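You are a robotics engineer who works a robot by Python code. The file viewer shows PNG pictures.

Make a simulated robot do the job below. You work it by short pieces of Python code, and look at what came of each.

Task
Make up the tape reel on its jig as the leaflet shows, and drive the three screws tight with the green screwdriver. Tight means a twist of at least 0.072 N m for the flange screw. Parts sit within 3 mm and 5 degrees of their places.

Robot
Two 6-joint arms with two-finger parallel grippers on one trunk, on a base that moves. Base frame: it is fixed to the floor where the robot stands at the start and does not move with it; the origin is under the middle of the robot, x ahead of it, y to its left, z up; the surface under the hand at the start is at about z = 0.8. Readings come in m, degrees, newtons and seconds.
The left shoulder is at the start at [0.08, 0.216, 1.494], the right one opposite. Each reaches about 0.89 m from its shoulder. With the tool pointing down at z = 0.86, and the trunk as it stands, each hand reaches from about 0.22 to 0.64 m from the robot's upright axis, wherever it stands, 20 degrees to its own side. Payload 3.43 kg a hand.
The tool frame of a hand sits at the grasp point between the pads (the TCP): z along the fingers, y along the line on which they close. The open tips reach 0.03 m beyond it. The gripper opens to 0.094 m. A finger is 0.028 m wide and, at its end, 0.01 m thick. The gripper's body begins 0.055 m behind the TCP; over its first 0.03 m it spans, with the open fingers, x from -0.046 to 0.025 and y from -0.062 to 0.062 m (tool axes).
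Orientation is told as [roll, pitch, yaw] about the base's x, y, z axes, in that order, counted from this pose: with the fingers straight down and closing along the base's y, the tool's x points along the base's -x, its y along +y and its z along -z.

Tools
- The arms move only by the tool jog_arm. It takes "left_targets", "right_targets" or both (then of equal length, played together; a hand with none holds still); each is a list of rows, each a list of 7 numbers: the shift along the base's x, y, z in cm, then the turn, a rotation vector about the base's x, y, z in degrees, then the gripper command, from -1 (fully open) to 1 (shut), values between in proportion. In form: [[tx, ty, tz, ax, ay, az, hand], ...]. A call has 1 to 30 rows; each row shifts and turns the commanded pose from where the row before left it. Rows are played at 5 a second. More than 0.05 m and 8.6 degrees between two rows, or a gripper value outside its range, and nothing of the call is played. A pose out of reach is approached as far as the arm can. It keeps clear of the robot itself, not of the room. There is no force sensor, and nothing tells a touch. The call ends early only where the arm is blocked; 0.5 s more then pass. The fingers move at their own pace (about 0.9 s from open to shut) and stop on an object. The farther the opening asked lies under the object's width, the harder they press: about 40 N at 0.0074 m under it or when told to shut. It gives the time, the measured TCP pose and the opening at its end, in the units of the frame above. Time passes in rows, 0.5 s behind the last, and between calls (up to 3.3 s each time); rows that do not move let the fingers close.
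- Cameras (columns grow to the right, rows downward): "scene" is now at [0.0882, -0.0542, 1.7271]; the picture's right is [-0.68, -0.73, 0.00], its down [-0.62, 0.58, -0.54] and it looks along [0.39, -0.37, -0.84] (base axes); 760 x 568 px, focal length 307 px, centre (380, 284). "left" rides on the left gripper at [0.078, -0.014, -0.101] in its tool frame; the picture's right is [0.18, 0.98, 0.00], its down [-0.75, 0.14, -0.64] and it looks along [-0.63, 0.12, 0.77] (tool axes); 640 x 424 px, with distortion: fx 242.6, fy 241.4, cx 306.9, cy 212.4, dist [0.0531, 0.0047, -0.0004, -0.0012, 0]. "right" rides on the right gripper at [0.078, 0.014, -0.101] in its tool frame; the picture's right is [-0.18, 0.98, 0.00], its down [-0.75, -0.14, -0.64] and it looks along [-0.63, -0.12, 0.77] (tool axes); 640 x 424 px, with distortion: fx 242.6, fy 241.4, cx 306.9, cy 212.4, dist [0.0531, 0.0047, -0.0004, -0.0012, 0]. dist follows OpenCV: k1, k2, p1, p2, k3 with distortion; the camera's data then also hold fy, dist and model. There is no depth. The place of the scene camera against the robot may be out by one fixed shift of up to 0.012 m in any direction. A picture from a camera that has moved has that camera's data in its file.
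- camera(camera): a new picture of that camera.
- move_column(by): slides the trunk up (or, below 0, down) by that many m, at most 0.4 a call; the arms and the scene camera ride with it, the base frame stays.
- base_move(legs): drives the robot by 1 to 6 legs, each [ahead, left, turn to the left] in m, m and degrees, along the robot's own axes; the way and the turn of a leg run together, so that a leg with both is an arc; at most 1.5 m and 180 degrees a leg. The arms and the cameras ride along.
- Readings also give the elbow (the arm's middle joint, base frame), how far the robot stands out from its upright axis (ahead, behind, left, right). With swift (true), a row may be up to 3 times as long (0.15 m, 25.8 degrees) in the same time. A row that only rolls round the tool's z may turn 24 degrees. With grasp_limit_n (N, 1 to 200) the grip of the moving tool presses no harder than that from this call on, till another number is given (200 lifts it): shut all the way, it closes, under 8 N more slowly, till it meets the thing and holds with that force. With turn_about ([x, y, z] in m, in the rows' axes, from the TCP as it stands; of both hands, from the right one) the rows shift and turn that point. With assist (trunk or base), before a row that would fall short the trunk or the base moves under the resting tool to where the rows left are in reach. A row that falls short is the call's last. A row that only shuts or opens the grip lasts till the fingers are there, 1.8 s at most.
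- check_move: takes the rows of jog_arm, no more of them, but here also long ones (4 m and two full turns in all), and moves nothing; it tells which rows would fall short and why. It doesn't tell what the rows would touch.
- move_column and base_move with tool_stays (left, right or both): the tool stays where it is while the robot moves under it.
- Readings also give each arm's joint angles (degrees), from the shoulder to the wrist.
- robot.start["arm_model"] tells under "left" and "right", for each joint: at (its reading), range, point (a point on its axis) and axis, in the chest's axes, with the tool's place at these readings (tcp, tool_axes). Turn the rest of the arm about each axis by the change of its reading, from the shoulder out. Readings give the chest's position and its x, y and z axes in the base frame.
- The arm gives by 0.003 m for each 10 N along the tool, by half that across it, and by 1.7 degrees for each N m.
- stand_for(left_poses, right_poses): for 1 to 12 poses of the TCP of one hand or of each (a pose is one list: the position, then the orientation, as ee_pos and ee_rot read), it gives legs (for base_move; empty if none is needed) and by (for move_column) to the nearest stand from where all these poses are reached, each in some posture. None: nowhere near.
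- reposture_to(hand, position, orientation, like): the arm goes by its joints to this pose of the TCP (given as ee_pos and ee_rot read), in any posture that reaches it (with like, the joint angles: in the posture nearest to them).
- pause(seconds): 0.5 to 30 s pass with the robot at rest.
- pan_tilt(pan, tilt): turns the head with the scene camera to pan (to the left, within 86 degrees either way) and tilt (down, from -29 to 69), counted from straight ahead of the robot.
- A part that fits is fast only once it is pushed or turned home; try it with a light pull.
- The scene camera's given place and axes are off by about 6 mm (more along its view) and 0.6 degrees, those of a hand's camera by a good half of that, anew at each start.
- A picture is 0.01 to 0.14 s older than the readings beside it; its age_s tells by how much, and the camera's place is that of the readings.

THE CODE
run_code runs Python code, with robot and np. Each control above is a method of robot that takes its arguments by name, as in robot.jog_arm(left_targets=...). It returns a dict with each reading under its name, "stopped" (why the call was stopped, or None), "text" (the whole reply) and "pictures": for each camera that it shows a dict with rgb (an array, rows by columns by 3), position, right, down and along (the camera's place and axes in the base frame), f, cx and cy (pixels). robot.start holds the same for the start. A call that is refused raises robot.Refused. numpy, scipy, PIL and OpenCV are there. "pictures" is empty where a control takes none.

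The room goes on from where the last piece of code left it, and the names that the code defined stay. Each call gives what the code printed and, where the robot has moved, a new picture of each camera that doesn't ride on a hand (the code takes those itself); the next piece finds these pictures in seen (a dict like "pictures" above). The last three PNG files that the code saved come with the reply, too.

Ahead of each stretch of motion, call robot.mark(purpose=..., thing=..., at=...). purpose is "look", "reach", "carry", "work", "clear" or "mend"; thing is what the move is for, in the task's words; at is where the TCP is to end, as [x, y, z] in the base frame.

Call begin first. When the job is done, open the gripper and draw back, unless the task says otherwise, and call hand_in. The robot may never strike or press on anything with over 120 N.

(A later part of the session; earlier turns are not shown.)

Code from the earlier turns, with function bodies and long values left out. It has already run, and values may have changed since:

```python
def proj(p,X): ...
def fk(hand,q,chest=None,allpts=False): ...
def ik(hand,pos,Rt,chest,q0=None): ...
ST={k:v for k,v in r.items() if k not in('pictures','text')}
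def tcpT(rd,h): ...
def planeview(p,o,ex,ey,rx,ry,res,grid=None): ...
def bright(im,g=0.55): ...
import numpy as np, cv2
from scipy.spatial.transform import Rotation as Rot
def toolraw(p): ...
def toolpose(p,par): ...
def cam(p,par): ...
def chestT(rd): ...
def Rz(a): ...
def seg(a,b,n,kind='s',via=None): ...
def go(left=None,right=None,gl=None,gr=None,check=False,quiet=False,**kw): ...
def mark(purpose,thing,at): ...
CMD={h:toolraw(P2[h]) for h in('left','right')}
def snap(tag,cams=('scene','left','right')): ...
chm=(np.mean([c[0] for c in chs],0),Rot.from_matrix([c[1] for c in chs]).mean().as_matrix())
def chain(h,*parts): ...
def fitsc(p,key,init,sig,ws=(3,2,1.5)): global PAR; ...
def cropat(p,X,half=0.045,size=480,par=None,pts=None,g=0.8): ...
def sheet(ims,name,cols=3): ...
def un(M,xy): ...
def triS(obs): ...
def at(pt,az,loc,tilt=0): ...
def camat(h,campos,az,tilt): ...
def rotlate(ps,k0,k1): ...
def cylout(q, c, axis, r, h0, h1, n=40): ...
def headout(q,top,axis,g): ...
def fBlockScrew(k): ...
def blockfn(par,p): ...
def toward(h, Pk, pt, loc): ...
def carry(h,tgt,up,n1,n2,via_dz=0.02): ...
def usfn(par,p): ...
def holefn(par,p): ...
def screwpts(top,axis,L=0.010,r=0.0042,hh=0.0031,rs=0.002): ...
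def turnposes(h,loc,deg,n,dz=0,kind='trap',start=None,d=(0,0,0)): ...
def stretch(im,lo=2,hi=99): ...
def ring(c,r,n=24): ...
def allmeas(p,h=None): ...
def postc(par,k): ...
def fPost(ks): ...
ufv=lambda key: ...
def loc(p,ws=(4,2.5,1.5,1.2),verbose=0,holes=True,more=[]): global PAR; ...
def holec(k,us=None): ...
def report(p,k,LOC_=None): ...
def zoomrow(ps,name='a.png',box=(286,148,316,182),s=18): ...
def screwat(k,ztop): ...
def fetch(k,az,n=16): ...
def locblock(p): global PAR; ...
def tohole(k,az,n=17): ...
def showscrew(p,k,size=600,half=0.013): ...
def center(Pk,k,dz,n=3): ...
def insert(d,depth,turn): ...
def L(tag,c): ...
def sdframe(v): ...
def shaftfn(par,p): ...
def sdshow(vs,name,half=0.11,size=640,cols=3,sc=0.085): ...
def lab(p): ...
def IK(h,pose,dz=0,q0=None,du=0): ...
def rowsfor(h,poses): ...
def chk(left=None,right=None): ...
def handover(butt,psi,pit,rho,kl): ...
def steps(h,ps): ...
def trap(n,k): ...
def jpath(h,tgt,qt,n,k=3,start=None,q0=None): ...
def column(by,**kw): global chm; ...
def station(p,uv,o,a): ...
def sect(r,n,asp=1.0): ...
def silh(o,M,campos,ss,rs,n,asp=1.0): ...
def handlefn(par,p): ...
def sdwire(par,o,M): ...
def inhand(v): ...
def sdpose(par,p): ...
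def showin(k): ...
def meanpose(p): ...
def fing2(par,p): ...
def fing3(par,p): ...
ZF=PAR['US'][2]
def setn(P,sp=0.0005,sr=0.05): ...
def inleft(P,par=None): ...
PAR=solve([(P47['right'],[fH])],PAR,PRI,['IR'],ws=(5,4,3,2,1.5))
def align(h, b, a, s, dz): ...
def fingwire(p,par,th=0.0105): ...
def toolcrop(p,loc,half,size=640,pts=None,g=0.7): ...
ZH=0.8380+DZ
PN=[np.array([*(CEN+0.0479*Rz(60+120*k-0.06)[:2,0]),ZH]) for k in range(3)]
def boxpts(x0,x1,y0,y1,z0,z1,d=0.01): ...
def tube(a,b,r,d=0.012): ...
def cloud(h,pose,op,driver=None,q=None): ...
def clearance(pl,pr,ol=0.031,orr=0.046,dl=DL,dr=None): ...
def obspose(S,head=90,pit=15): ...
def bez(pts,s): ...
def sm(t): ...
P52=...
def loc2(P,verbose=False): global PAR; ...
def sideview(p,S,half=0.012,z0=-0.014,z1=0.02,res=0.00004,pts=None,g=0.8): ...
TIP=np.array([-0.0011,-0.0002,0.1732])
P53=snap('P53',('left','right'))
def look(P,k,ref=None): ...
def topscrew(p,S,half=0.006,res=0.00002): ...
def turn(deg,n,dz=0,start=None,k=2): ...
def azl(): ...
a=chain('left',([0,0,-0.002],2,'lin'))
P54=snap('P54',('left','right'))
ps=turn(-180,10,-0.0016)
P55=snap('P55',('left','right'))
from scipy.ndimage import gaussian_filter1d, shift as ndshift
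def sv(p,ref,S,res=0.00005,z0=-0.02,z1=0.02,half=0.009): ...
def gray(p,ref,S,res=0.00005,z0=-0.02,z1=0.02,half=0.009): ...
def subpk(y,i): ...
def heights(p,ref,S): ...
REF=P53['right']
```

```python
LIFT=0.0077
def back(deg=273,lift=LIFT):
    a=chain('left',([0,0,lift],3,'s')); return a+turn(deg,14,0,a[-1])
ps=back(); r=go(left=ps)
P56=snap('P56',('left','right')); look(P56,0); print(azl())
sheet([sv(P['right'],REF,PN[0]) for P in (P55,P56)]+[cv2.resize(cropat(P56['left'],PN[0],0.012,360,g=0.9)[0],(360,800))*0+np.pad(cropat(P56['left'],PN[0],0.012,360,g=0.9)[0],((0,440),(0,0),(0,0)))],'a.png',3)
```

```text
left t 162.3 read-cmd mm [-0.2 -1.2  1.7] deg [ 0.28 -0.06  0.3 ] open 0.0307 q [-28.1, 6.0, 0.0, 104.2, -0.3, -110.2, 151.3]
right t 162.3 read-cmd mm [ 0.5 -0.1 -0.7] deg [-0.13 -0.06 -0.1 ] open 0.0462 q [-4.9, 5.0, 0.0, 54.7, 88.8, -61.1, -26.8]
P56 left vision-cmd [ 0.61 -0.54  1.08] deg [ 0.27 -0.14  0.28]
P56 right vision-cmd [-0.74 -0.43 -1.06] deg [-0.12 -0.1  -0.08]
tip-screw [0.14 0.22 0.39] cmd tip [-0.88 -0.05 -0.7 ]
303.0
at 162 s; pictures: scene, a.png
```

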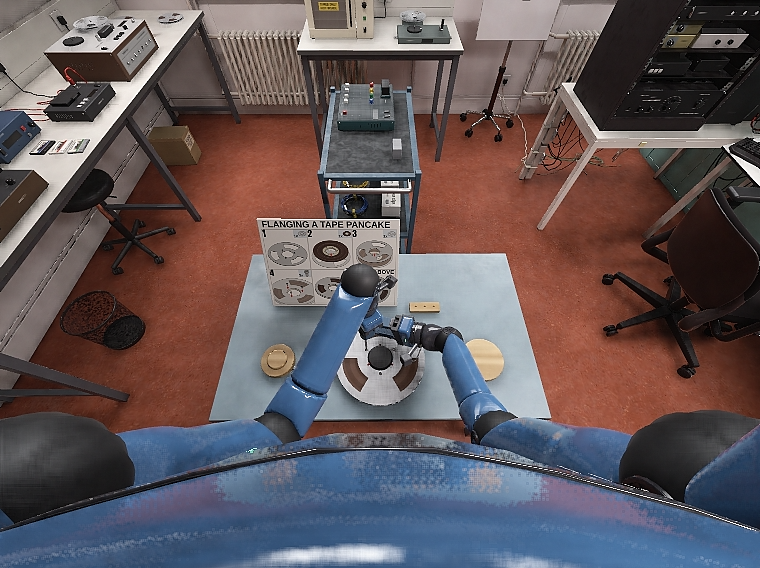

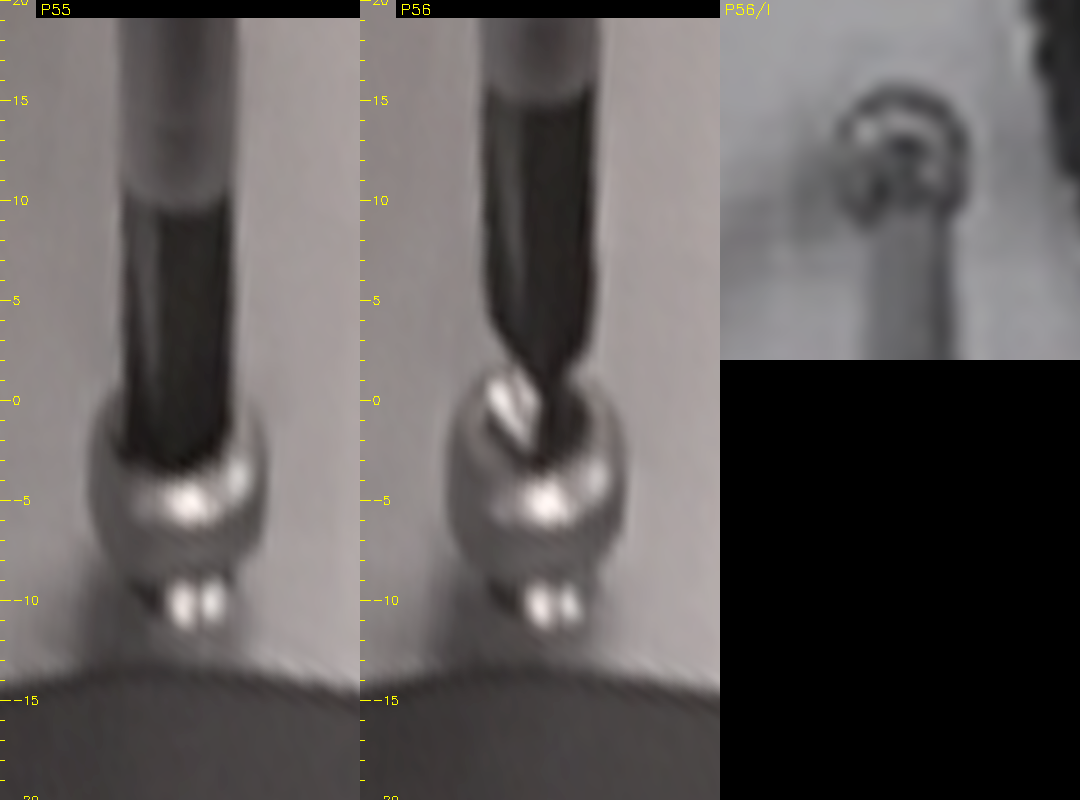

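```python
FEED=0.000525; NS=[56]
def nxt(cams=('left','right')):
    NS[0]+=1; P=snap('P%d'%NS[0],cams); globals()['P%d'%NS[0]]=P; return P
def lag():
    q,_=ik('left',*CMD['left'],chm,ST['left_joint angles']); return round(ST['left_joint angles'][6]-q[6],2), round(float(np.degrees(Rot.from_matrix(tcpT(ST,'left')[1]@CMD['left'][1].T).as_rotvec())[2]),2)
def fwd(deg=273,lift=LIFT,extra=0):
    a=chain('left',([0,0,-lift-extra],3,'s')); return a+turn(-deg,max(3,int(np.ceil(deg/23.5))+2),-FEED*deg/273,a[-1])
HIST=[]
def state(k):
    P=nxt(); zb,zh=heights(P['right'],REF,PN[k]); HIST.append((k,P['right']['tag'],zb,zh)); 
    print(P['right']['tag'],'az %.0f bit %.2f head %.2f diff %.2f'%(azl(),zb,zh,zb-zh),'lag',lag(),'open',ST['left_opening'],'dz %.1f'%((tcpT(ST,'left')[0]-CMD['left'][0])[2]*1000)); return P,zb,zh
mark('work','screw',CMD['left'][0]-[0,0,0.011])
last=-5.13; shots=[]
for i in range(4):
    if i>0: r=go(left=back(),quiet=True)
    r=go(left=fwd(),quiet=True)
    P,zb,zh=state(0); shots.append(P)
    if r['stopped'] or not(14.1<zb-zh<15.2) or not(0.3<last-zh<0.8): print('check',r['stopped']); break
    last=zh
look(P,0)
sheet([sv(P['right'],REF,PN[0]) for P in shots],'a.png',4)
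```

```text
P57 az 30 bit 8.70 head -5.72 diff 14.42 lag (np.float64(0.14), 0.1) open 0.0307 dz 2.5
P58 az 30 bit 8.22 head -6.30 diff 14.52 lag (np.float64(0.24), 0.2) open 0.0307 dz 3.1
P59 az 30 bit 7.55 head -7.08 diff 14.63 lag (np.float64(0.34), 0.3) open 0.0307 dz 2.7
P60 az 30 bit 8.35 head -7.21 diff 15.56 lag (np.float64(0.34), 0.4) open 0.0307 dz 4.8
check None
P60 left vision-cmd [0.57 0.01 4.21] deg [0.23 0.28 0.38]
P60 right vision-cmd [-0.84 -0.26 -0.98] deg [-0.14 -0.1  -0.1 ]
tip-screw [-1.16  0.66 -6.28] cmd tip [ -0.88  -0.05 -10.5 ]
at 189 s; pictures: scene, a.png
```

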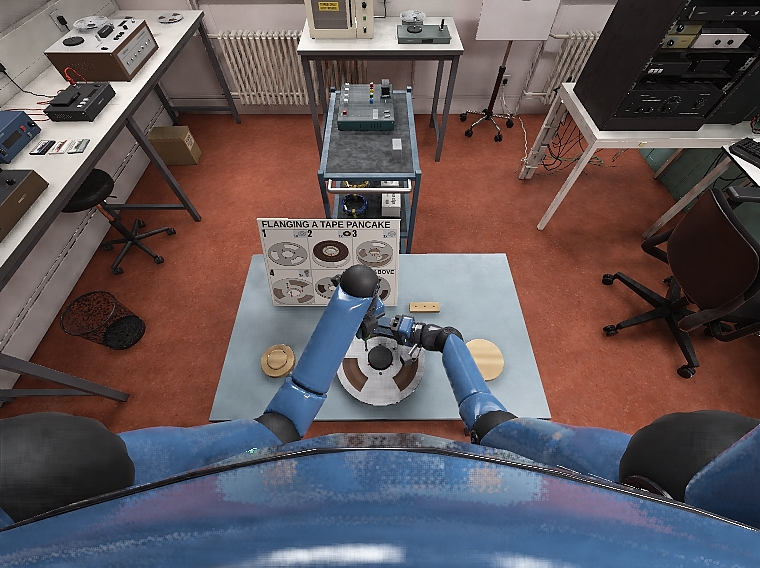

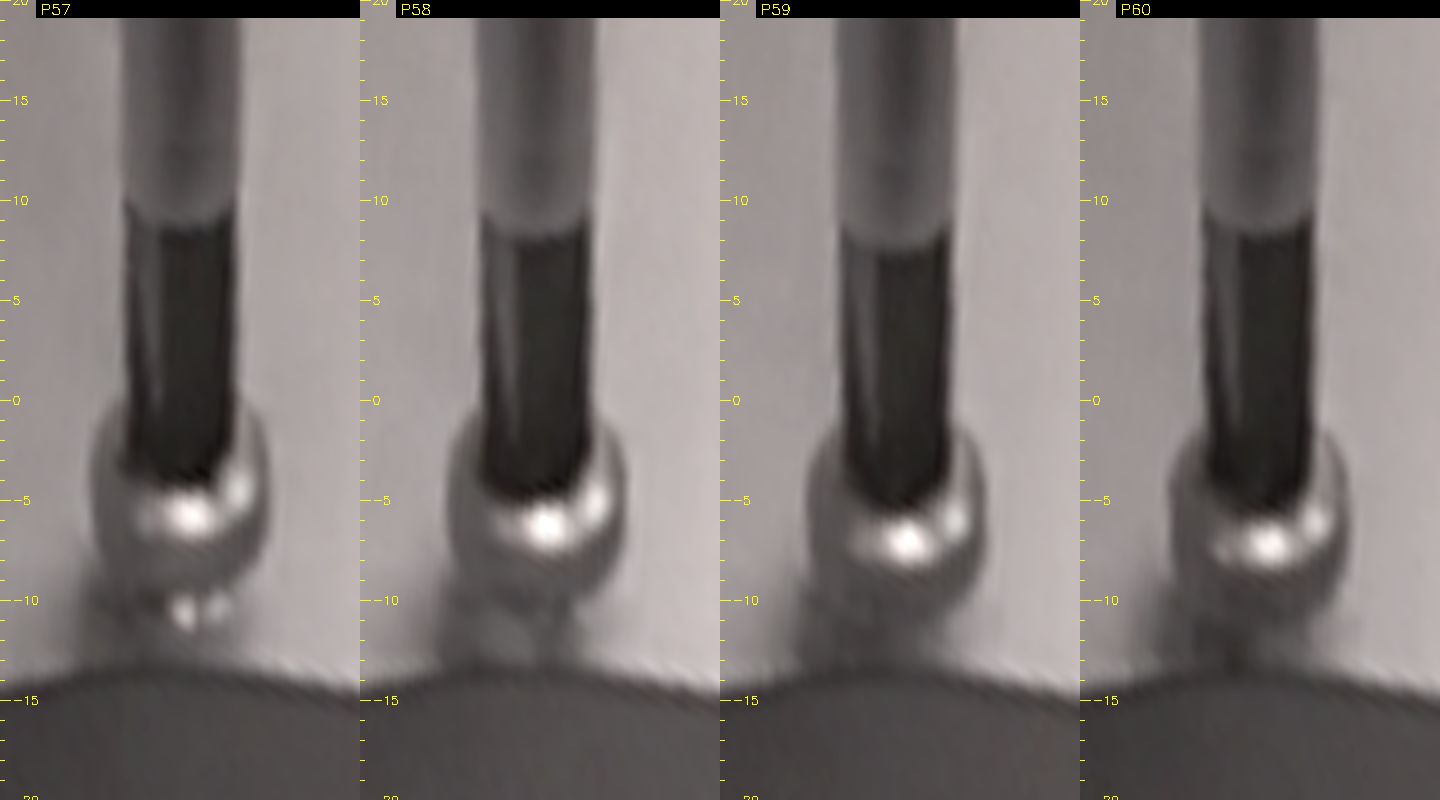

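```python
def enh(im,lo=2,hi=99.0):
    g=im.astype(float); a,b=np.percentile(g,lo),np.percentile(g,hi); return np.ascontiguousarray((np.clip((g-a)/(b-a),0,1)**0.8*255).astype(np.uint8))
S=PN[0]
def rings(S,zs,r): return np.vstack([ring(np.array([S[0],S[1],z]),r,48) for z in zs])
ims=[]
for P in(P52,P57,P59,P60):
    q=dict(REF); q['rgb']=P['right']['rgb']
    im=sideview(q,S,half=0.008,z0=-0.016,z1=0.004,res=0.000035,g=1.0); g=im.astype(float); im=np.ascontiguousarray((np.clip((g-35)/(150-35),0,1)*255).astype(np.uint8)); ims.append(im)
for P in(P52,P57,P59,P60):
    q=dict(REF); q['rgb']=P['right']['rgb']
    ims.append(sideview(q,S,half=0.008,z0=-0.016,z1=0.004,res=0.000035,pts=np.vstack([rings(S,[ZF],0.0045),rings(S,[ZF],0.0027)]),g=0.7))
sheet(ims,'a.png',4)
sheet([cropat(P['left'],PN[0],0.02,600,g=0.9)[0] for P in (P55,P59,P60)],'b.png',3)
```

```text
at 189 s; pictures: a.png, b.png
```

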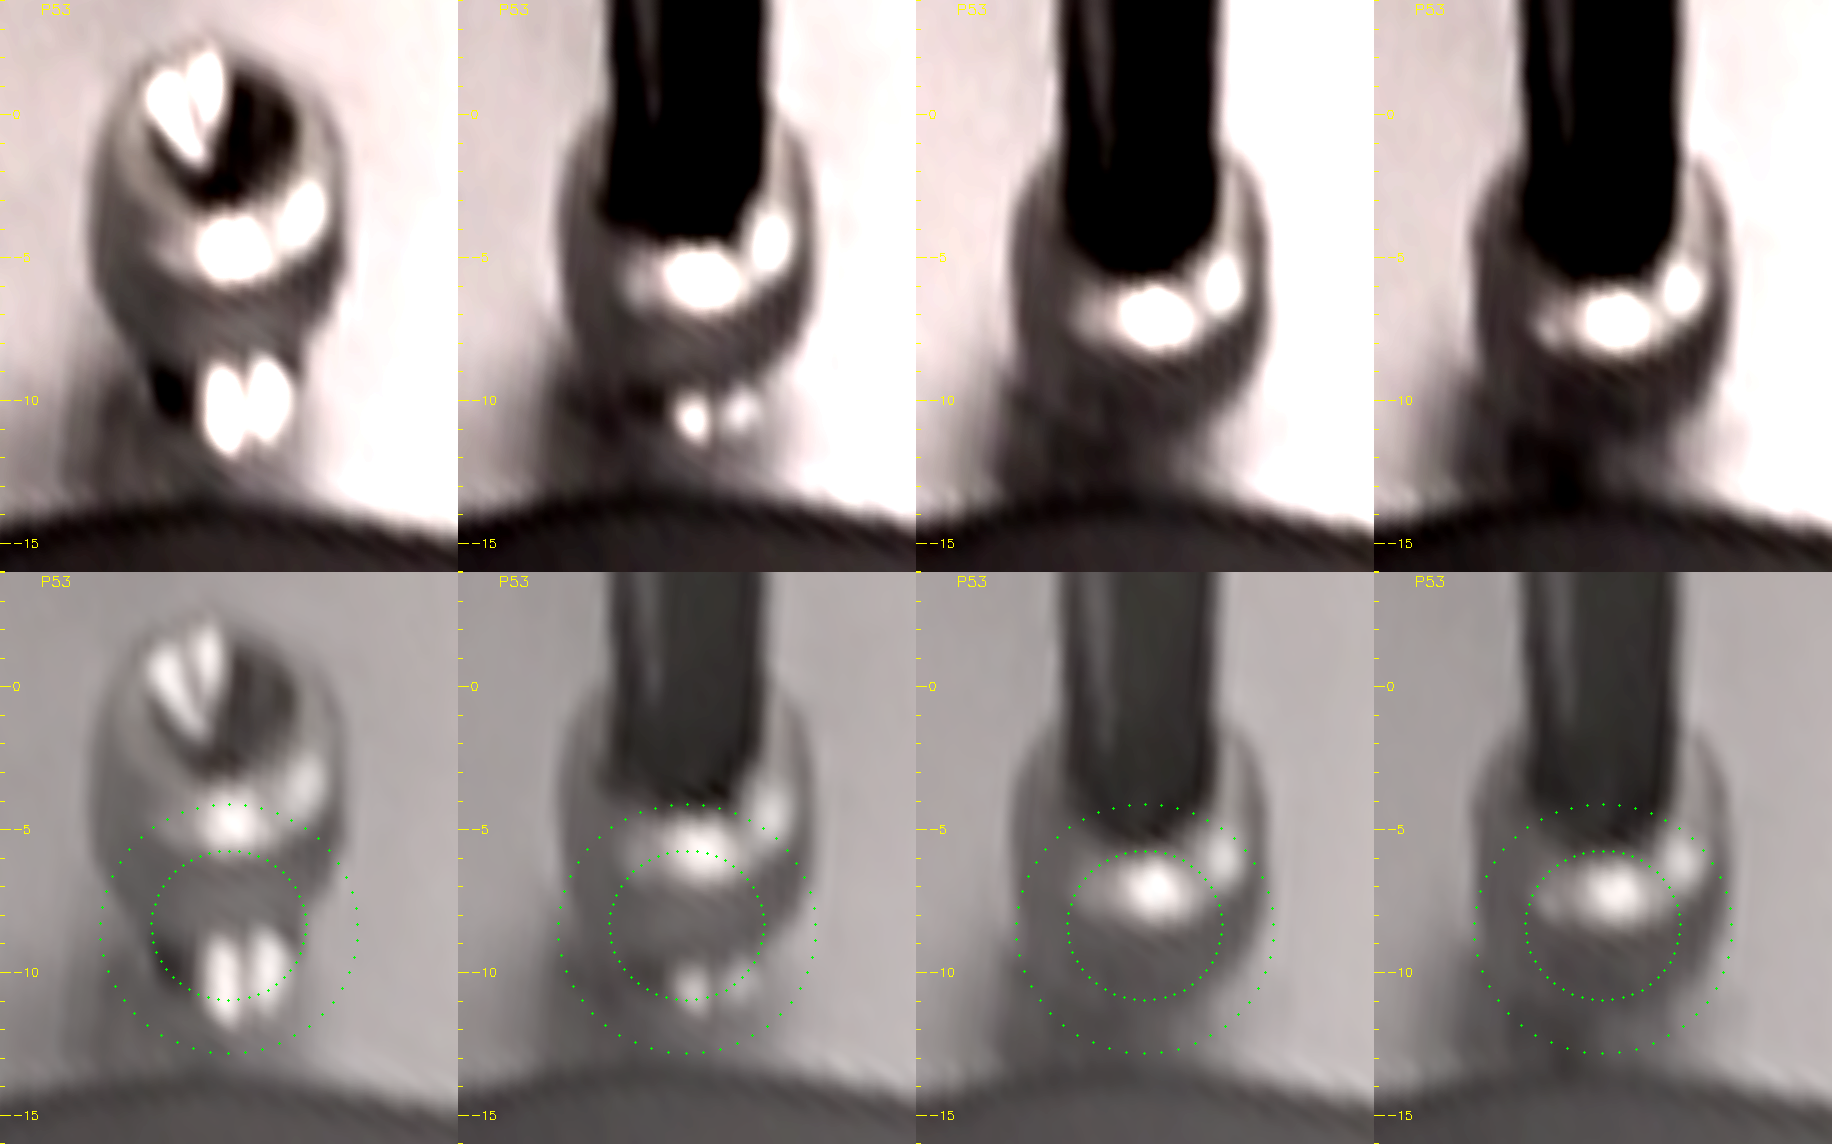

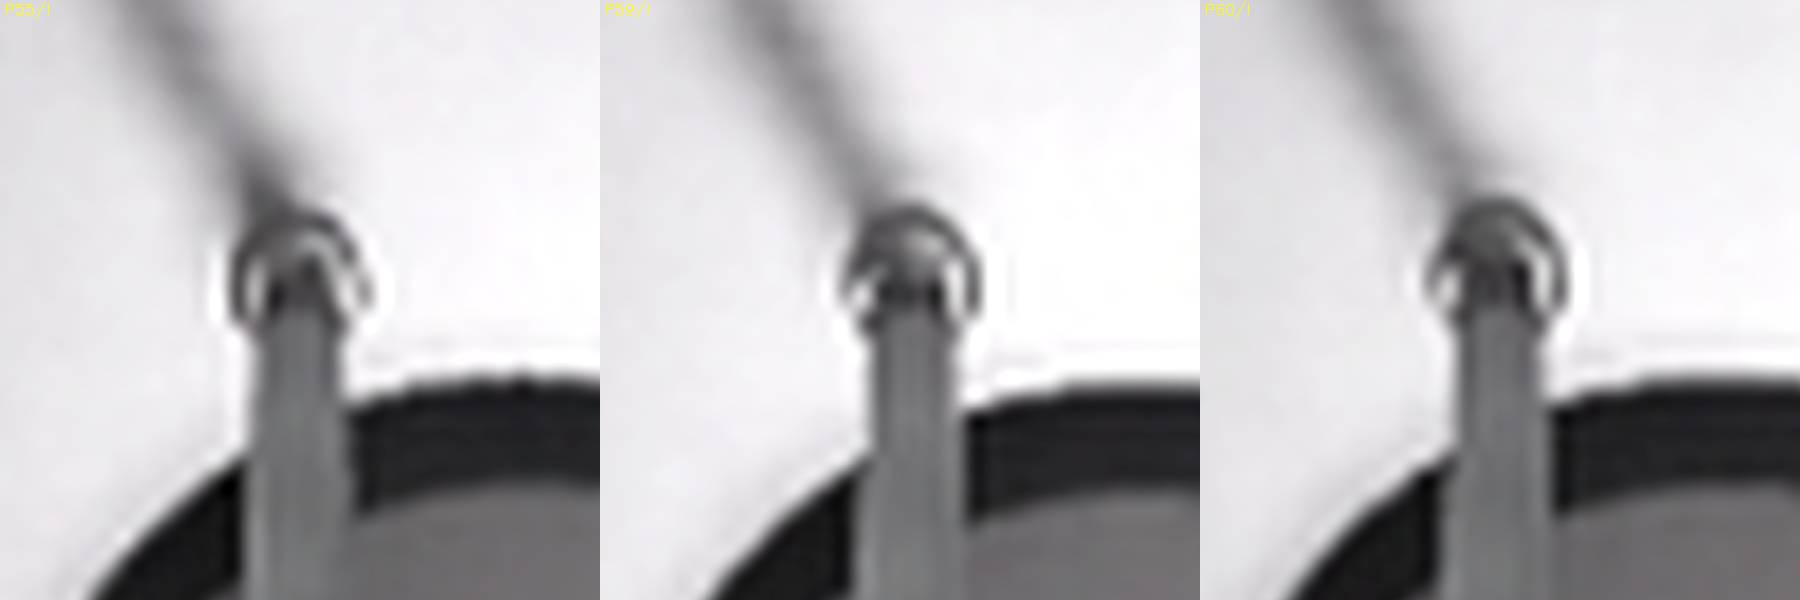

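```python
FEED=0.0006
r=go(left=back(273,0.0088))
P=nxt(); look(P,0)
def top2(p,S,z): 
    q=dict(REF); q['rgb']=p['rgb']; im=topscrew(q,np.array([S[0],S[1],z]),0.0045,0.000015); cv2.putText(im,p['tag'],(4,14),0,0.5,(255,255,0),1); return im
sheet([top2(P52['right'],PN[0],ZH-0.0012),top2(P56['right'],PN[0],ZH-0.0018),top2(P['right'],PN[0],ZH-0.0039)],'a.png',3)
sheet([sv(Q['right'],REF,PN[0]) for Q in (P52,P56,P)],'b.png',3)
```

```text
left t 193.0 read-cmd mm [ 0.4 -0.1  3.8] deg [-0.11 -0.19  0.5 ] open 0.0306 q [-28.0, 6.0, 0.0, 104.5, -0.1, -110.3, 151.5]
right t 193.0 read-cmd mm [-0.1  0.6 -0.5] deg [-0.13 -0.06 -0.1 ] open 0.0462 q [-4.9, 5.0, 0.0, 54.7, 88.8, -61.1, -26.8]
P61 left vision-cmd [ 0.18 -0.75  3.8 ] deg [-0.04 -0.23  0.48]
P61 right vision-cmd [-0.64 -0.37 -1.19] deg [-0.12 -0.1  -0.12]
tip-screw [ 0.01 -0.91  2.1 ] cmd tip [-0.88 -0.05 -1.7 ]
at 193 s; pictures: scene, a.png, b.png
```

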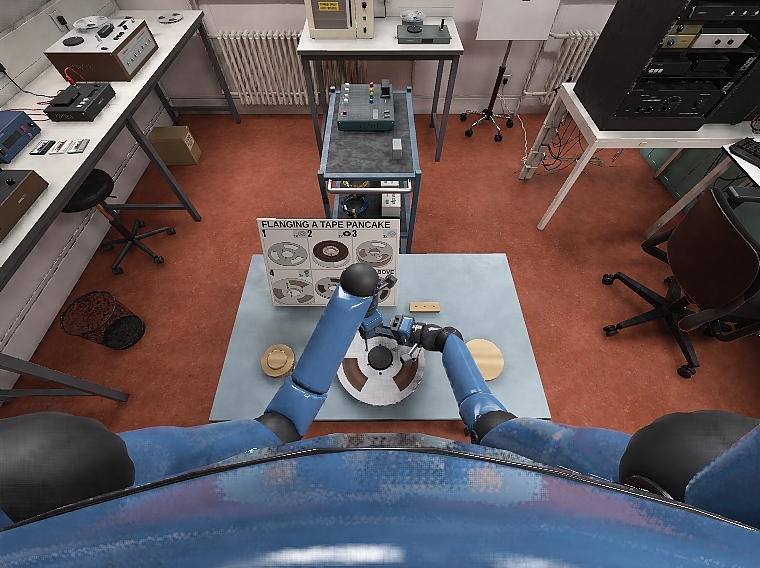

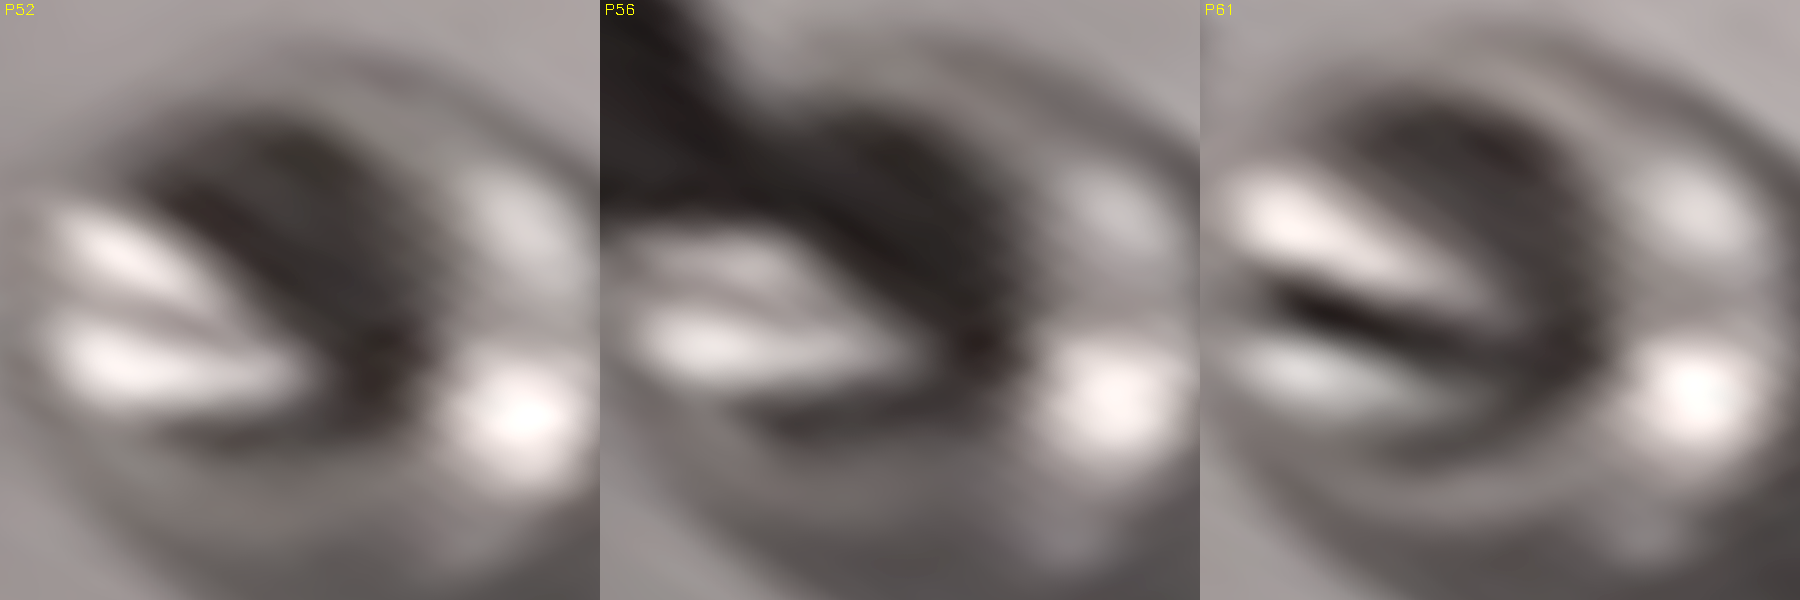

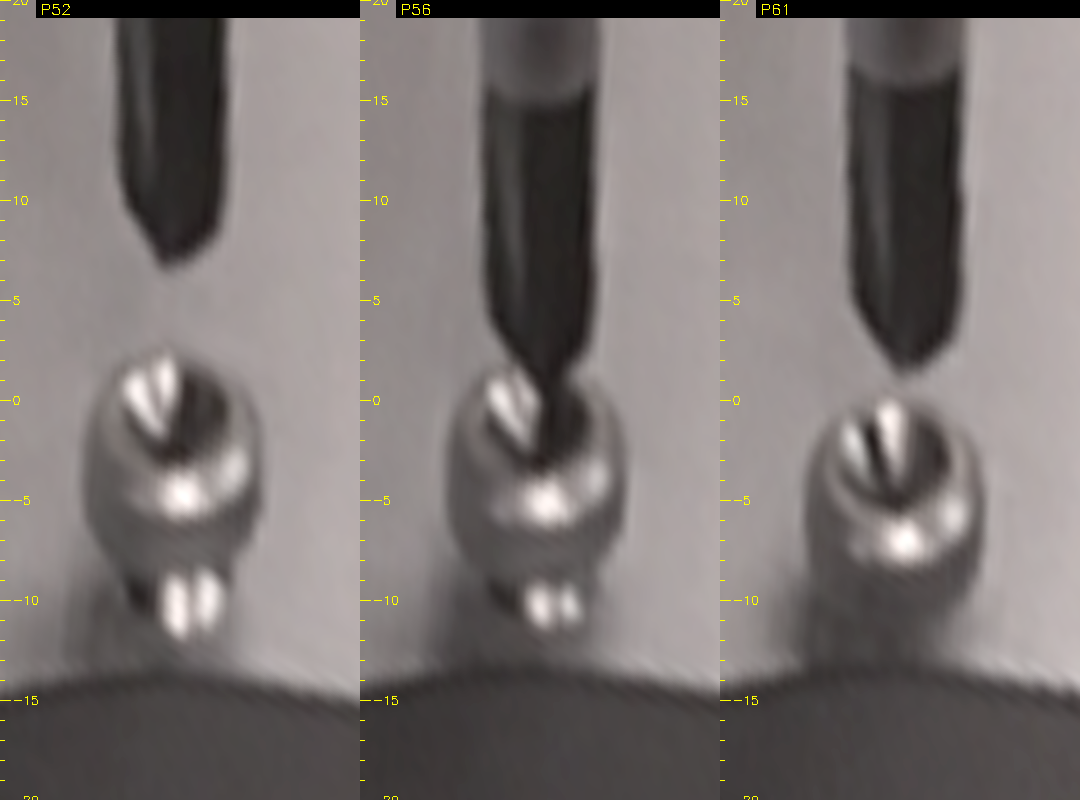

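```python
print(r['text']); print({k:v for k,v in r.items() if k not in('text','pictures')}.keys())
for P in (P52,P53,P54,P55,P56,P57,P58,P59,P60,P61):
    p=P['left']; c=p['cmd']['left']; rd=p['rd']; f=fk('left',rd['left_joint angles'],chm)
    print(p['tag'],rd['time'],'cmd tip z %.1f'%(((c[0]+c[1]@TIP)[2]-ZH)*1000),'read',np.round((tcpT(rd,'left')[0]-c[0])*1000,1),'pic',np.round((toolraw(p)[0]-c[0])*1000,1),'fk',np.round((f[0]-c[0])*1000,1),'chest',np.round((chestT(rd)[0]-chm[0])*1000,1))
```

```text
time: 193.0
left_ee_pos: [0.4936, -0.5618, 1.0164]
left_ee_rot: [-0.1, 0.2, 103.0]
left_opening: 0.0306
left_joint angles: [-28.0, 6.0, 0.0, 104.5, -0.1, -110.3, 151.5]
left_elbow: [0.2877, -0.3274, 1.1452]
right_ee_pos: [0.5282, -0.6142, 0.8985]
right_ee_rot: [74.9, -0.1, -40.6]
right_opening: 0.0462
right_joint angles: [-4.9, 5.0, 0.0, 54.7, 88.8, -61.1, -26.8]
right_elbow: [0.1518, -0.6971, 1.1417]
left joints allow a turn about the tool's z of: [320.0, -20.0]
trunk travel left (down, up): [-0.835, 0.005]
robot x, y, heading: [0.0878, -0.4482, -20.6]
stands out: [0.501, 0.387, 0.367, 0.374]
chest position: [0.0869, -0.4491, 1.5018]
chest axes: [[0.9361, -0.3517, -0.0003], [0.3517, 0.9361, 0.0], [0.0003, -0.0002, 1.0]]
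head pan, tilt: [0.0, 58.0]
dict_keys(['stopped', 'time', 'left_ee_pos', 'left_ee_rot', 'left_opening', 'left_joint angles', 'left_elbow', 'right_ee_pos', 'right_ee_rot', 'right_opening', 'right_joint angles', 'right_elbow', "left joints allow a turn about the tool's z of", 'trunk travel left (down, up)', 'robot x, y, heading', 'stands out', 'chest position', 'chest axes', 'head pan, tilt'])
P52 152.4 cmd tip z 3.8 read [ 1.8 -0.6  1.9] pic [-0.1 -1.   1.2] fk [ 0.6 -0.4  4.3] chest [ 0.1 -2.2 -1.8]
P53 154.1 cmd tip z -4.8 read [ 1.3 -0.3  0.7] pic [-0.8 -0.9  2. ] fk [ 0.5 -0.1  3.9] chest [ 0.  -2.1 -1.8]
P54 156.1 cmd tip z -6.8 read [ 0.5 -0.6  0.8] pic [ 1.  -2.4  1.7] fk [ 0.5 -0.4  4.3] chest [ 0.1 -1.9 -1.8]
P55 158.4 cmd tip z -8.4 read [0.6 0.8 2.6] pic [-0.4 -0.6  3.3] fk [0.5 0.3 5.3] chest [-0.1 -2.2 -1.8]
P56 162.3 cmd tip z -0.7 read [-0.2 -1.2  1.7] pic [-0.8 -1.5  2.1] fk [ 0.  -0.3  3.7] chest [ 0.1 -2.2 -1.8]
P57 166.1 cmd tip z -8.9 read [ 0.6 -2.   2.5] pic [-0.9 -0.7  2.5] fk [ 0.5 -0.1  5.3] chest [-0.5 -2.3 -1.8]
P58 173.5 cmd tip z -9.4 read [0.7 0.7 3.1] pic [-1.  -1.   3.3] fk [0.  0.1 5.1] chest [-0.1 -2.2 -1.8]
P59 181.4 cmd tip z -10.0 read [-0.4 -1.4  2.7] pic [ 0.2 -1.5  2.6] fk [-0.5 -0.3  5.1] chest [ 0.3 -1.9 -1.8]
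P60 189.2 cmd tip z -10.5 read [0.1 0.3 4.8] pic [ 0.7 -1.   3.6] fk [-0.   0.2  6.3] chest [-0.1 -2.  -1.8]
P61 193.0 cmd tip z -1.7 read [ 0.4 -0.1  3.8] pic [-0.3 -1.9  3.4] fk [ 0.3 -0.5  6.3] chest [ 0.3 -2.3 -1.8]
at 193 s; pictures: none, as the robot has not moved
```

```python
def fkoff():
    c=CMD['left']; return (fk('left',ST['left_joint angles'],chm)[0]-c[0])[2]
def cmdtip(k): c=CMD['left']; return (c[0]+c[1]@TIP-PN[k])
KZ=2.1
def downto(k,zh,load): return (zh+KZ-load)/1000-fkoff()-cmdtip(k)[2]
dz=downto(0,-7.21,3.0); print('descent',dz)
a=turn(-35,3,dz*0.55,k=1); keep=CMD['left']; b=seg(a[-1],(a[-1][0]+[0,0,dz*0.45],a[-1][1]),2,'out')
ps=a+b+turn(-30,5,0,b[-1],k=0)
print(steps('left',ps))
try: r=go(left=ps)
except robot.Refused as e:
    print('refused',e); a=turn(-35,5,dz*0.6,k=0); b=seg(a[-1],(a[-1][0]+[0,0,dz*0.4],a[-1][1]),2,'out'); ps=a+b+turn(-30,5,0,b[-1],k=0); r=go(left=ps)
P,zb,zh=state(0); print('fkoff',fkoff())
sheet([sv(Q['right'],REF,PN[0]) for Q in (P59,P60,P)],'a.png',3)
```

```text
descent -0.012717595035275746
[ 0.4 17.5]
refused row 2 steps farther than a row can; nothing moved
left t 195.9 read-cmd mm [ 0.1 -0.9  6.5] deg [ 0.01 -0.36  0.1 ] open 0.0306 q [-28.0, 5.5, 0.0, 103.3, -0.3, -108.6, 86.2]
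right t 195.9 read-cmd mm [-0.6  0.8 -0.3] deg [-0.13 -0.06 -0.1 ] open 0.0462 q [-4.9, 5.0, 0.0, 54.6, 88.8, -61.1, -26.9]
P62 az 238 bit 7.30 head -7.24 diff 14.54 lag (np.float64(0.14), 0.1) open 0.0306 dz 6.5
fkoff 0.009146646964212968
at 196 s; pictures: scene, a.png
```

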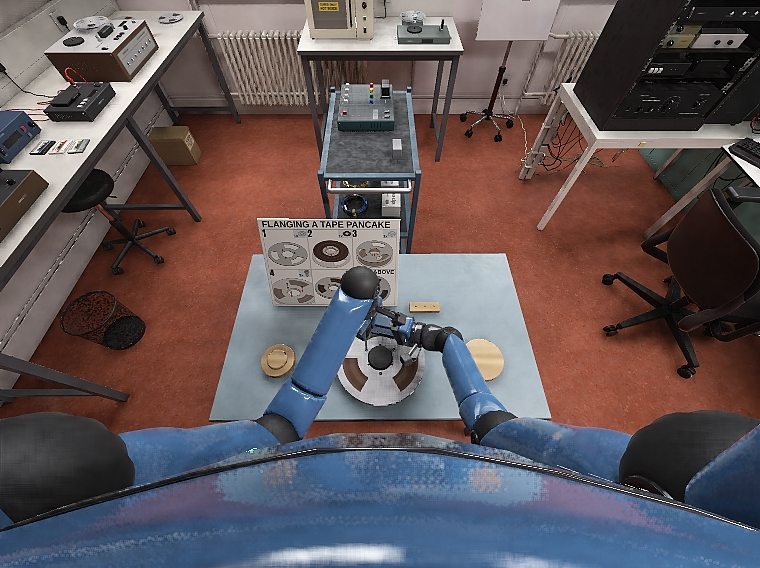

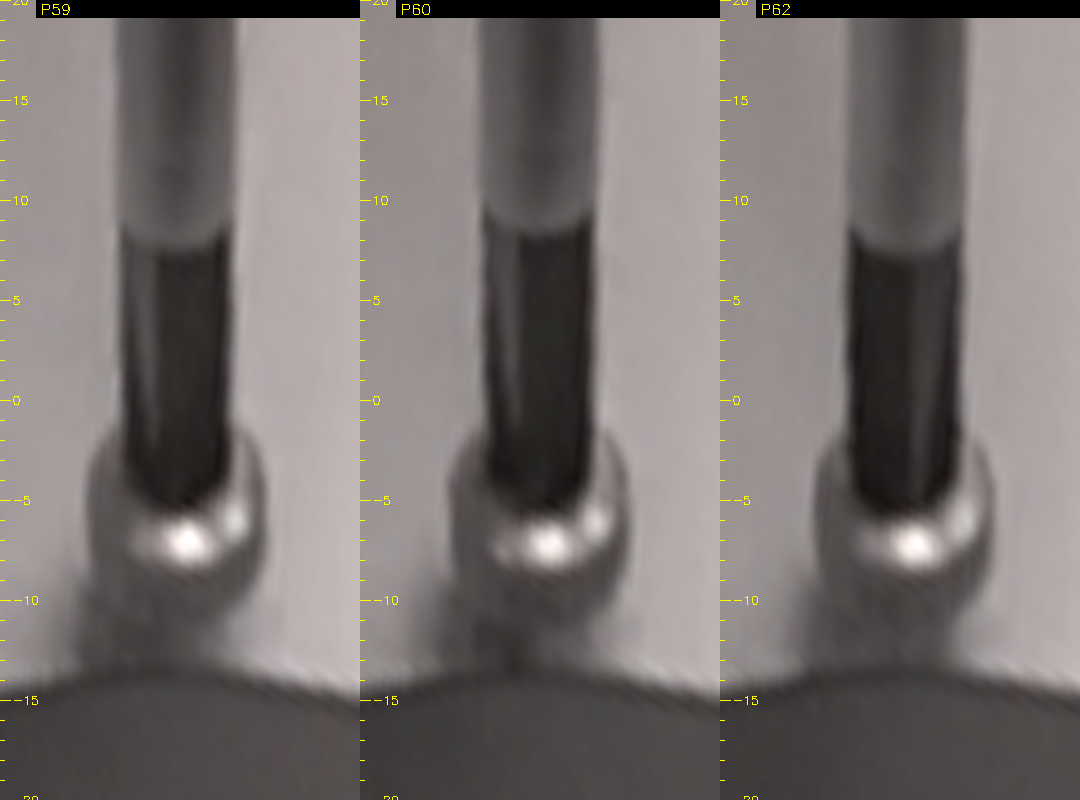

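```python
r=go(left=turn(-243,13,-0.00054),quiet=True)
P,zb,zh=state(0); print('fkoff',fkoff(),'fk tip - head',(cmdtip(0)[2]+fkoff())*1000-zh)
sheet([sv(Q['right'],REF,PN[0]) for Q in (P59,P62,P)],'a.png',3)
```

```text
P63 az 355 bit 6.63 head -8.02 diff 14.65 lag (np.float64(0.55), 0.4) open 0.0306 dz 7.2
fkoff 0.009108701820596199 fk tip - head 2.1711067853205925
at 199 s; pictures: scene, a.png
```

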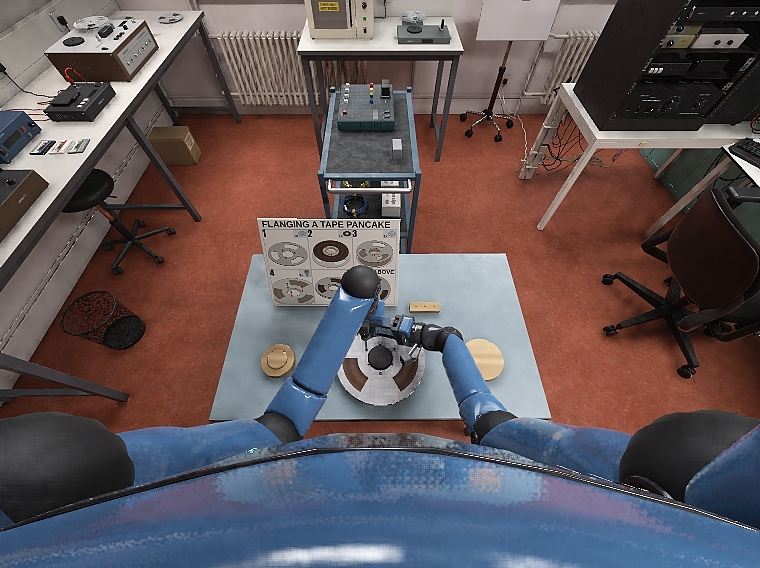

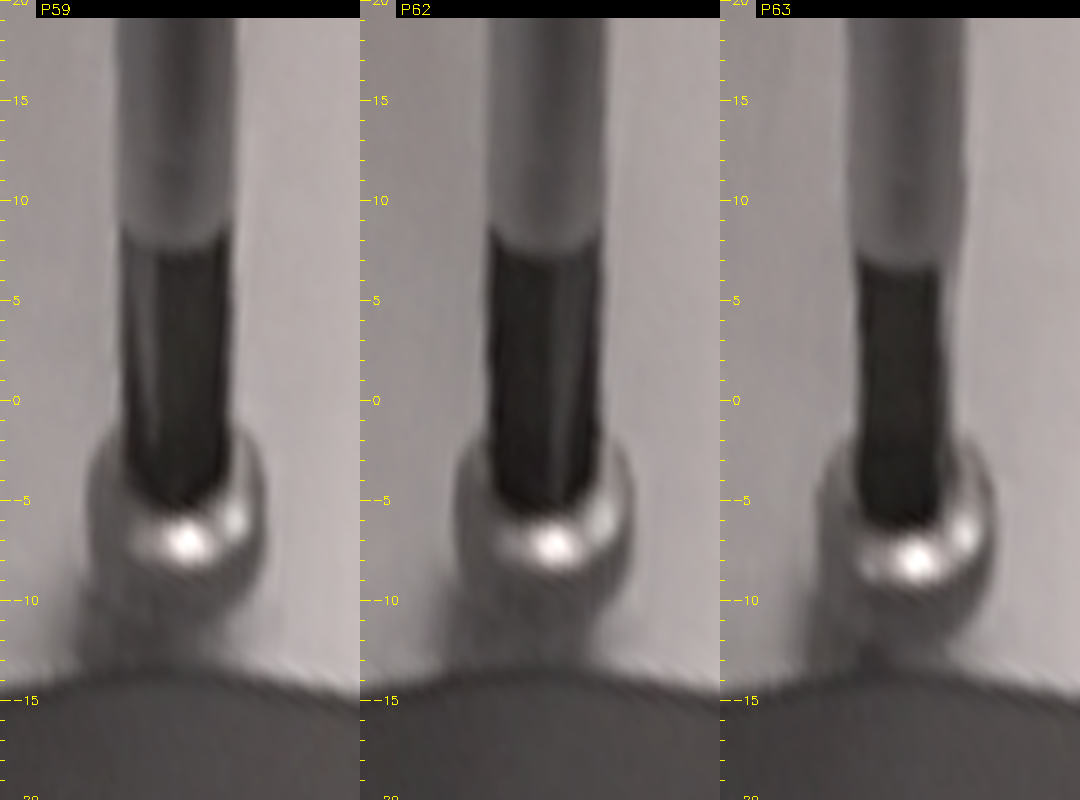

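```python
r=go(left=back(273,0.0088),quiet=True); off=fkoff(); print('unloaded fkoff',off)
Pb=nxt()
def setin(k,zh,load):
    dz=downto(k,zh,load); p,M=CMD['left']; return [(p+[0,0,dz*s],M) for s in (0.35,0.75,0.97,1.0)]
a=setin(0,zh,4.0); r=go(left=a+turn(-93,7,-0.00022,a[-1],k=2),quiet=True)
P,zb,zh=state(0); print('load',(fkoff()-off)*1000)
sheet([sv(Q['right'],REF,PN[0]) for Q in (P63,Pb,P)],'a.png',3)
```

```text
unloaded fkoff 0.0073847649292806405
P65 az 175 bit 6.56 head -7.98 diff 14.54 lag (np.float64(0.77), 0.7) open 0.0306 dz 9.8
load 4.198752587626364
at 205 s; pictures: scene, a.png
```

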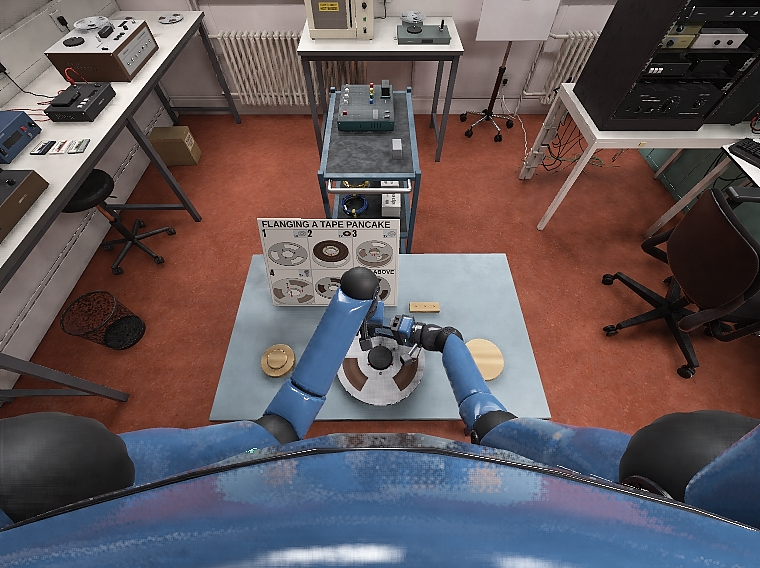

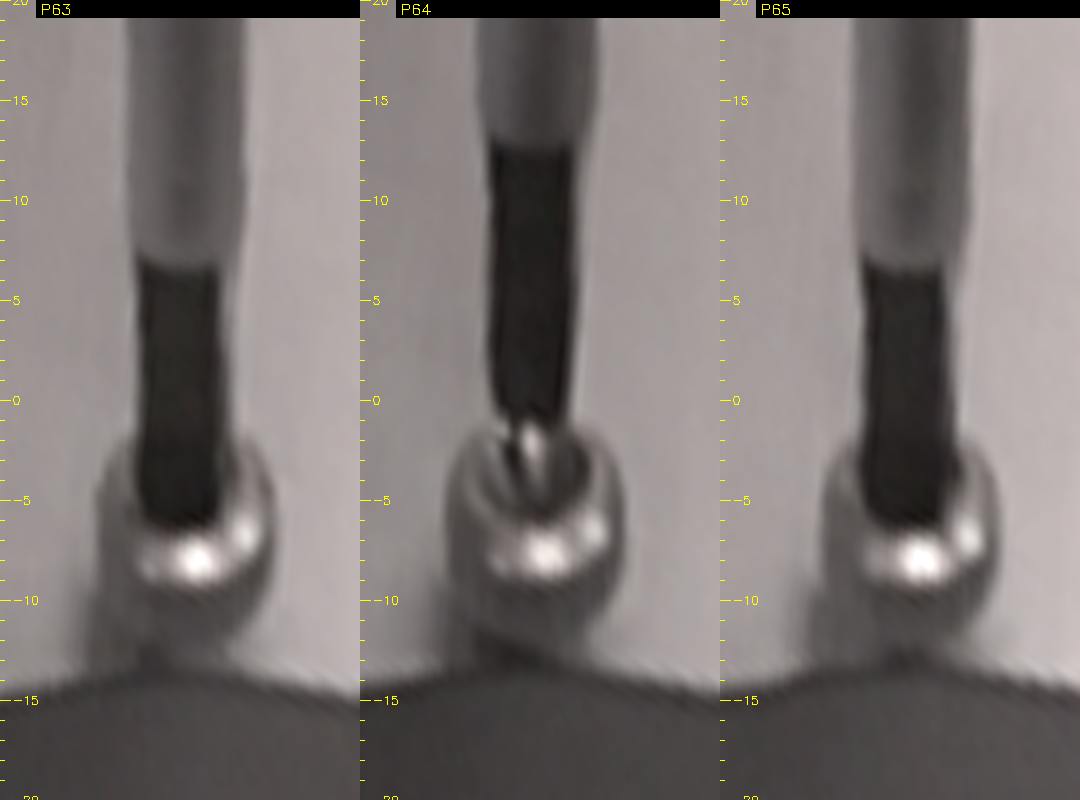

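```python
from scipy.ndimage import map_coordinates
def edgeset(ref):
    q=cam(ref,PAR); c=PAR['SP2']; th=np.radians(np.arange(0,360,2.0)); X=np.c_[c[0]+c[3]*np.cos(th),c[1]+c[3]*np.sin(th),np.full(len(th),c[2])]
    uv=proj(q,X); t=np.roll(uv,-1,0)-np.roll(uv,1,0); t/=np.linalg.norm(t,axis=1,keepdims=True); n=np.c_[t[:,1],-t[:,0]]; n*=np.sign(((uv-uv.mean(0))*n).sum(1))[:,None]
    ok=(uv[:,0]>6)&(uv[:,0]<630)&(uv[:,1]>6)&(uv[:,1]<240); return uv[ok],n[ok]
def edgeoff(p,uv,n):
    g=p['rgb'].astype(float).mean(2); s=np.arange(-4,4.01,0.1); P=uv[:,None]+s[None,:,None]*n[:,None]
    pr=map_coordinates(g,[P[...,1],P[...,0]],order=3); d=gaussian_filter1d(pr,4,axis=1,order=1); i=d.argmax(1)
    return np.array([s[0]+0.1*subpk(d[j],i[j]) for j in range(len(i))]),d.max(1)*10
def regshift(p,ref):
    uv,n=edgeset(ref); a,sa=edgeoff(ref,uv,n); b,sb=edgeoff(p,uv,n); ok=(sa>12)&(sb>12)&(abs(b-a)<2)
    w=np.ones(ok.sum()); A=n[ok]; y=(b-a)[ok]
    for it in range(4):
        x=np.linalg.lstsq(A*w[:,None],y*w,rcond=None)[0]; e=y-A@x; w=1/np.sqrt(1+(e/0.15)**2)
    return x
def stab(p,ref):
    x=regshift(p,ref); q=dict(p); q['rgb']=cv2.warpAffine(p['rgb'],np.array([[1,0,-x[0]],[0,1,-x[1]]],float),(640,424),flags=cv2.INTER_LANCZOS4); q['shift']=x; return q
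def headpos(p,ref,S,zh0):
    G=gaussian_filter1d(gaussian_filter1d(gray(p,ref,S),3,axis=0),3,axis=1); i0=int((20-zh0)/0.05); W=G[i0-25:i0+25,160:215]; W=np.clip(W-(W.max()+W.min())/2,0,None)
    yy,xx=np.mgrid[i0-25:i0+25,160:215]; return round(((W*xx).sum()/W.sum()-180)*0.05,2),round(20-(W*yy).sum()/W.sum()*0.05,2)
seq=[P52,P53,P54,P55,P56,P57,P58,P59,P60,P61,P62,P63,P64,P65]; z0=-4.6
for P in seq:
    q=stab(P['right'],REF); x,z0=headpos(q,REF,PN[0],z0); print(q['tag'],'shift',np.round(q['shift'],2),'head',x,z0,'bit',heights(q,REF,PN[0])[0])
```

```text
P52 shift [-0.6  -0.44] head 0.38 -4.48 bit 0.24
P53 shift [0. 0.] head 0.47 -4.59 bit 11.16
P54 shift [-0.16  0.19] head 0.44 -4.76 bit 9.83
P55 shift [ 0.07 -0.15] head 0.54 -5.2 bit 9.44
P56 shift [-0.08 -0.28] head 0.47 -5.17 bit 14.79
P57 shift [0.15 0.19] head 0.47 -5.73 bit 8.66
P58 shift [-0.05 -0.21] head 0.49 -6.26 bit 8.19
P59 shift [-0.19 -0.12] head 0.44 -6.9 bit 7.61
P60 shift [-0.17  0.18] head 0.44 -7.09 bit 8.46
P61 shift [-0.07 -0.43] head 0.41 -7.09 bit 15.67
P62 shift [0.12 0.61] head 0.52 -7.2 bit 7.34
P63 shift [-0.13  0.89] head 0.54 -7.68 bit 6.86
P64 shift [-0.08 -0.37] head 0.5 -7.75 bit 12.52
P65 shift [0.46 1.19] head 0.55 -7.97 bit 6.48
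at 205 s; pictures: none, as the robot has not moved
```

```python
ZHD={0:-7.97}
def state(k,exp=0):
    P=nxt(); q=stab(P['right'],REF); P['st']=q; x,zh=headpos(q,REF,PN[k],ZHD[k]-exp); zb=heights(q,REF,PN[k])[0]; d=ZHD[k]-zh; ZHD[k]=zh; HIST.append((k,q['tag'],zb,zh))
    print(q['tag'],'az %.0f head %.2f (sank %.2f) bit-head %.2f'%(azl(),zh,d,zb-zh),'lag',*lag(),'open',ST['left_opening'],'fkoff %.1f'%(fkoff()*1000),'shift',np.round(q['shift'],2)); return P,zb,zh,d
r=go(left=turn(-90,6,-0.0002),quiet=True)
P,zb,zh,d=state(0,0.2)
sheet([sv(stab(Q['right'],REF),REF,PN[0]) for Q in (P63,P65,P)],'a.png',3)
sheet([toolcrop(Q['left'],[0,0,0.0],0.035,600) for Q in (P63,P65,P)],'b.png',3)
```

```text
P66 az 85 head -8.19 (sank 0.22) bit-head 14.56 lag 0.88 0.9 open 0.0306 fkoff 11.9 shift [0.21 1.11]
at 207 s; pictures: scene, a.png, b.png
```

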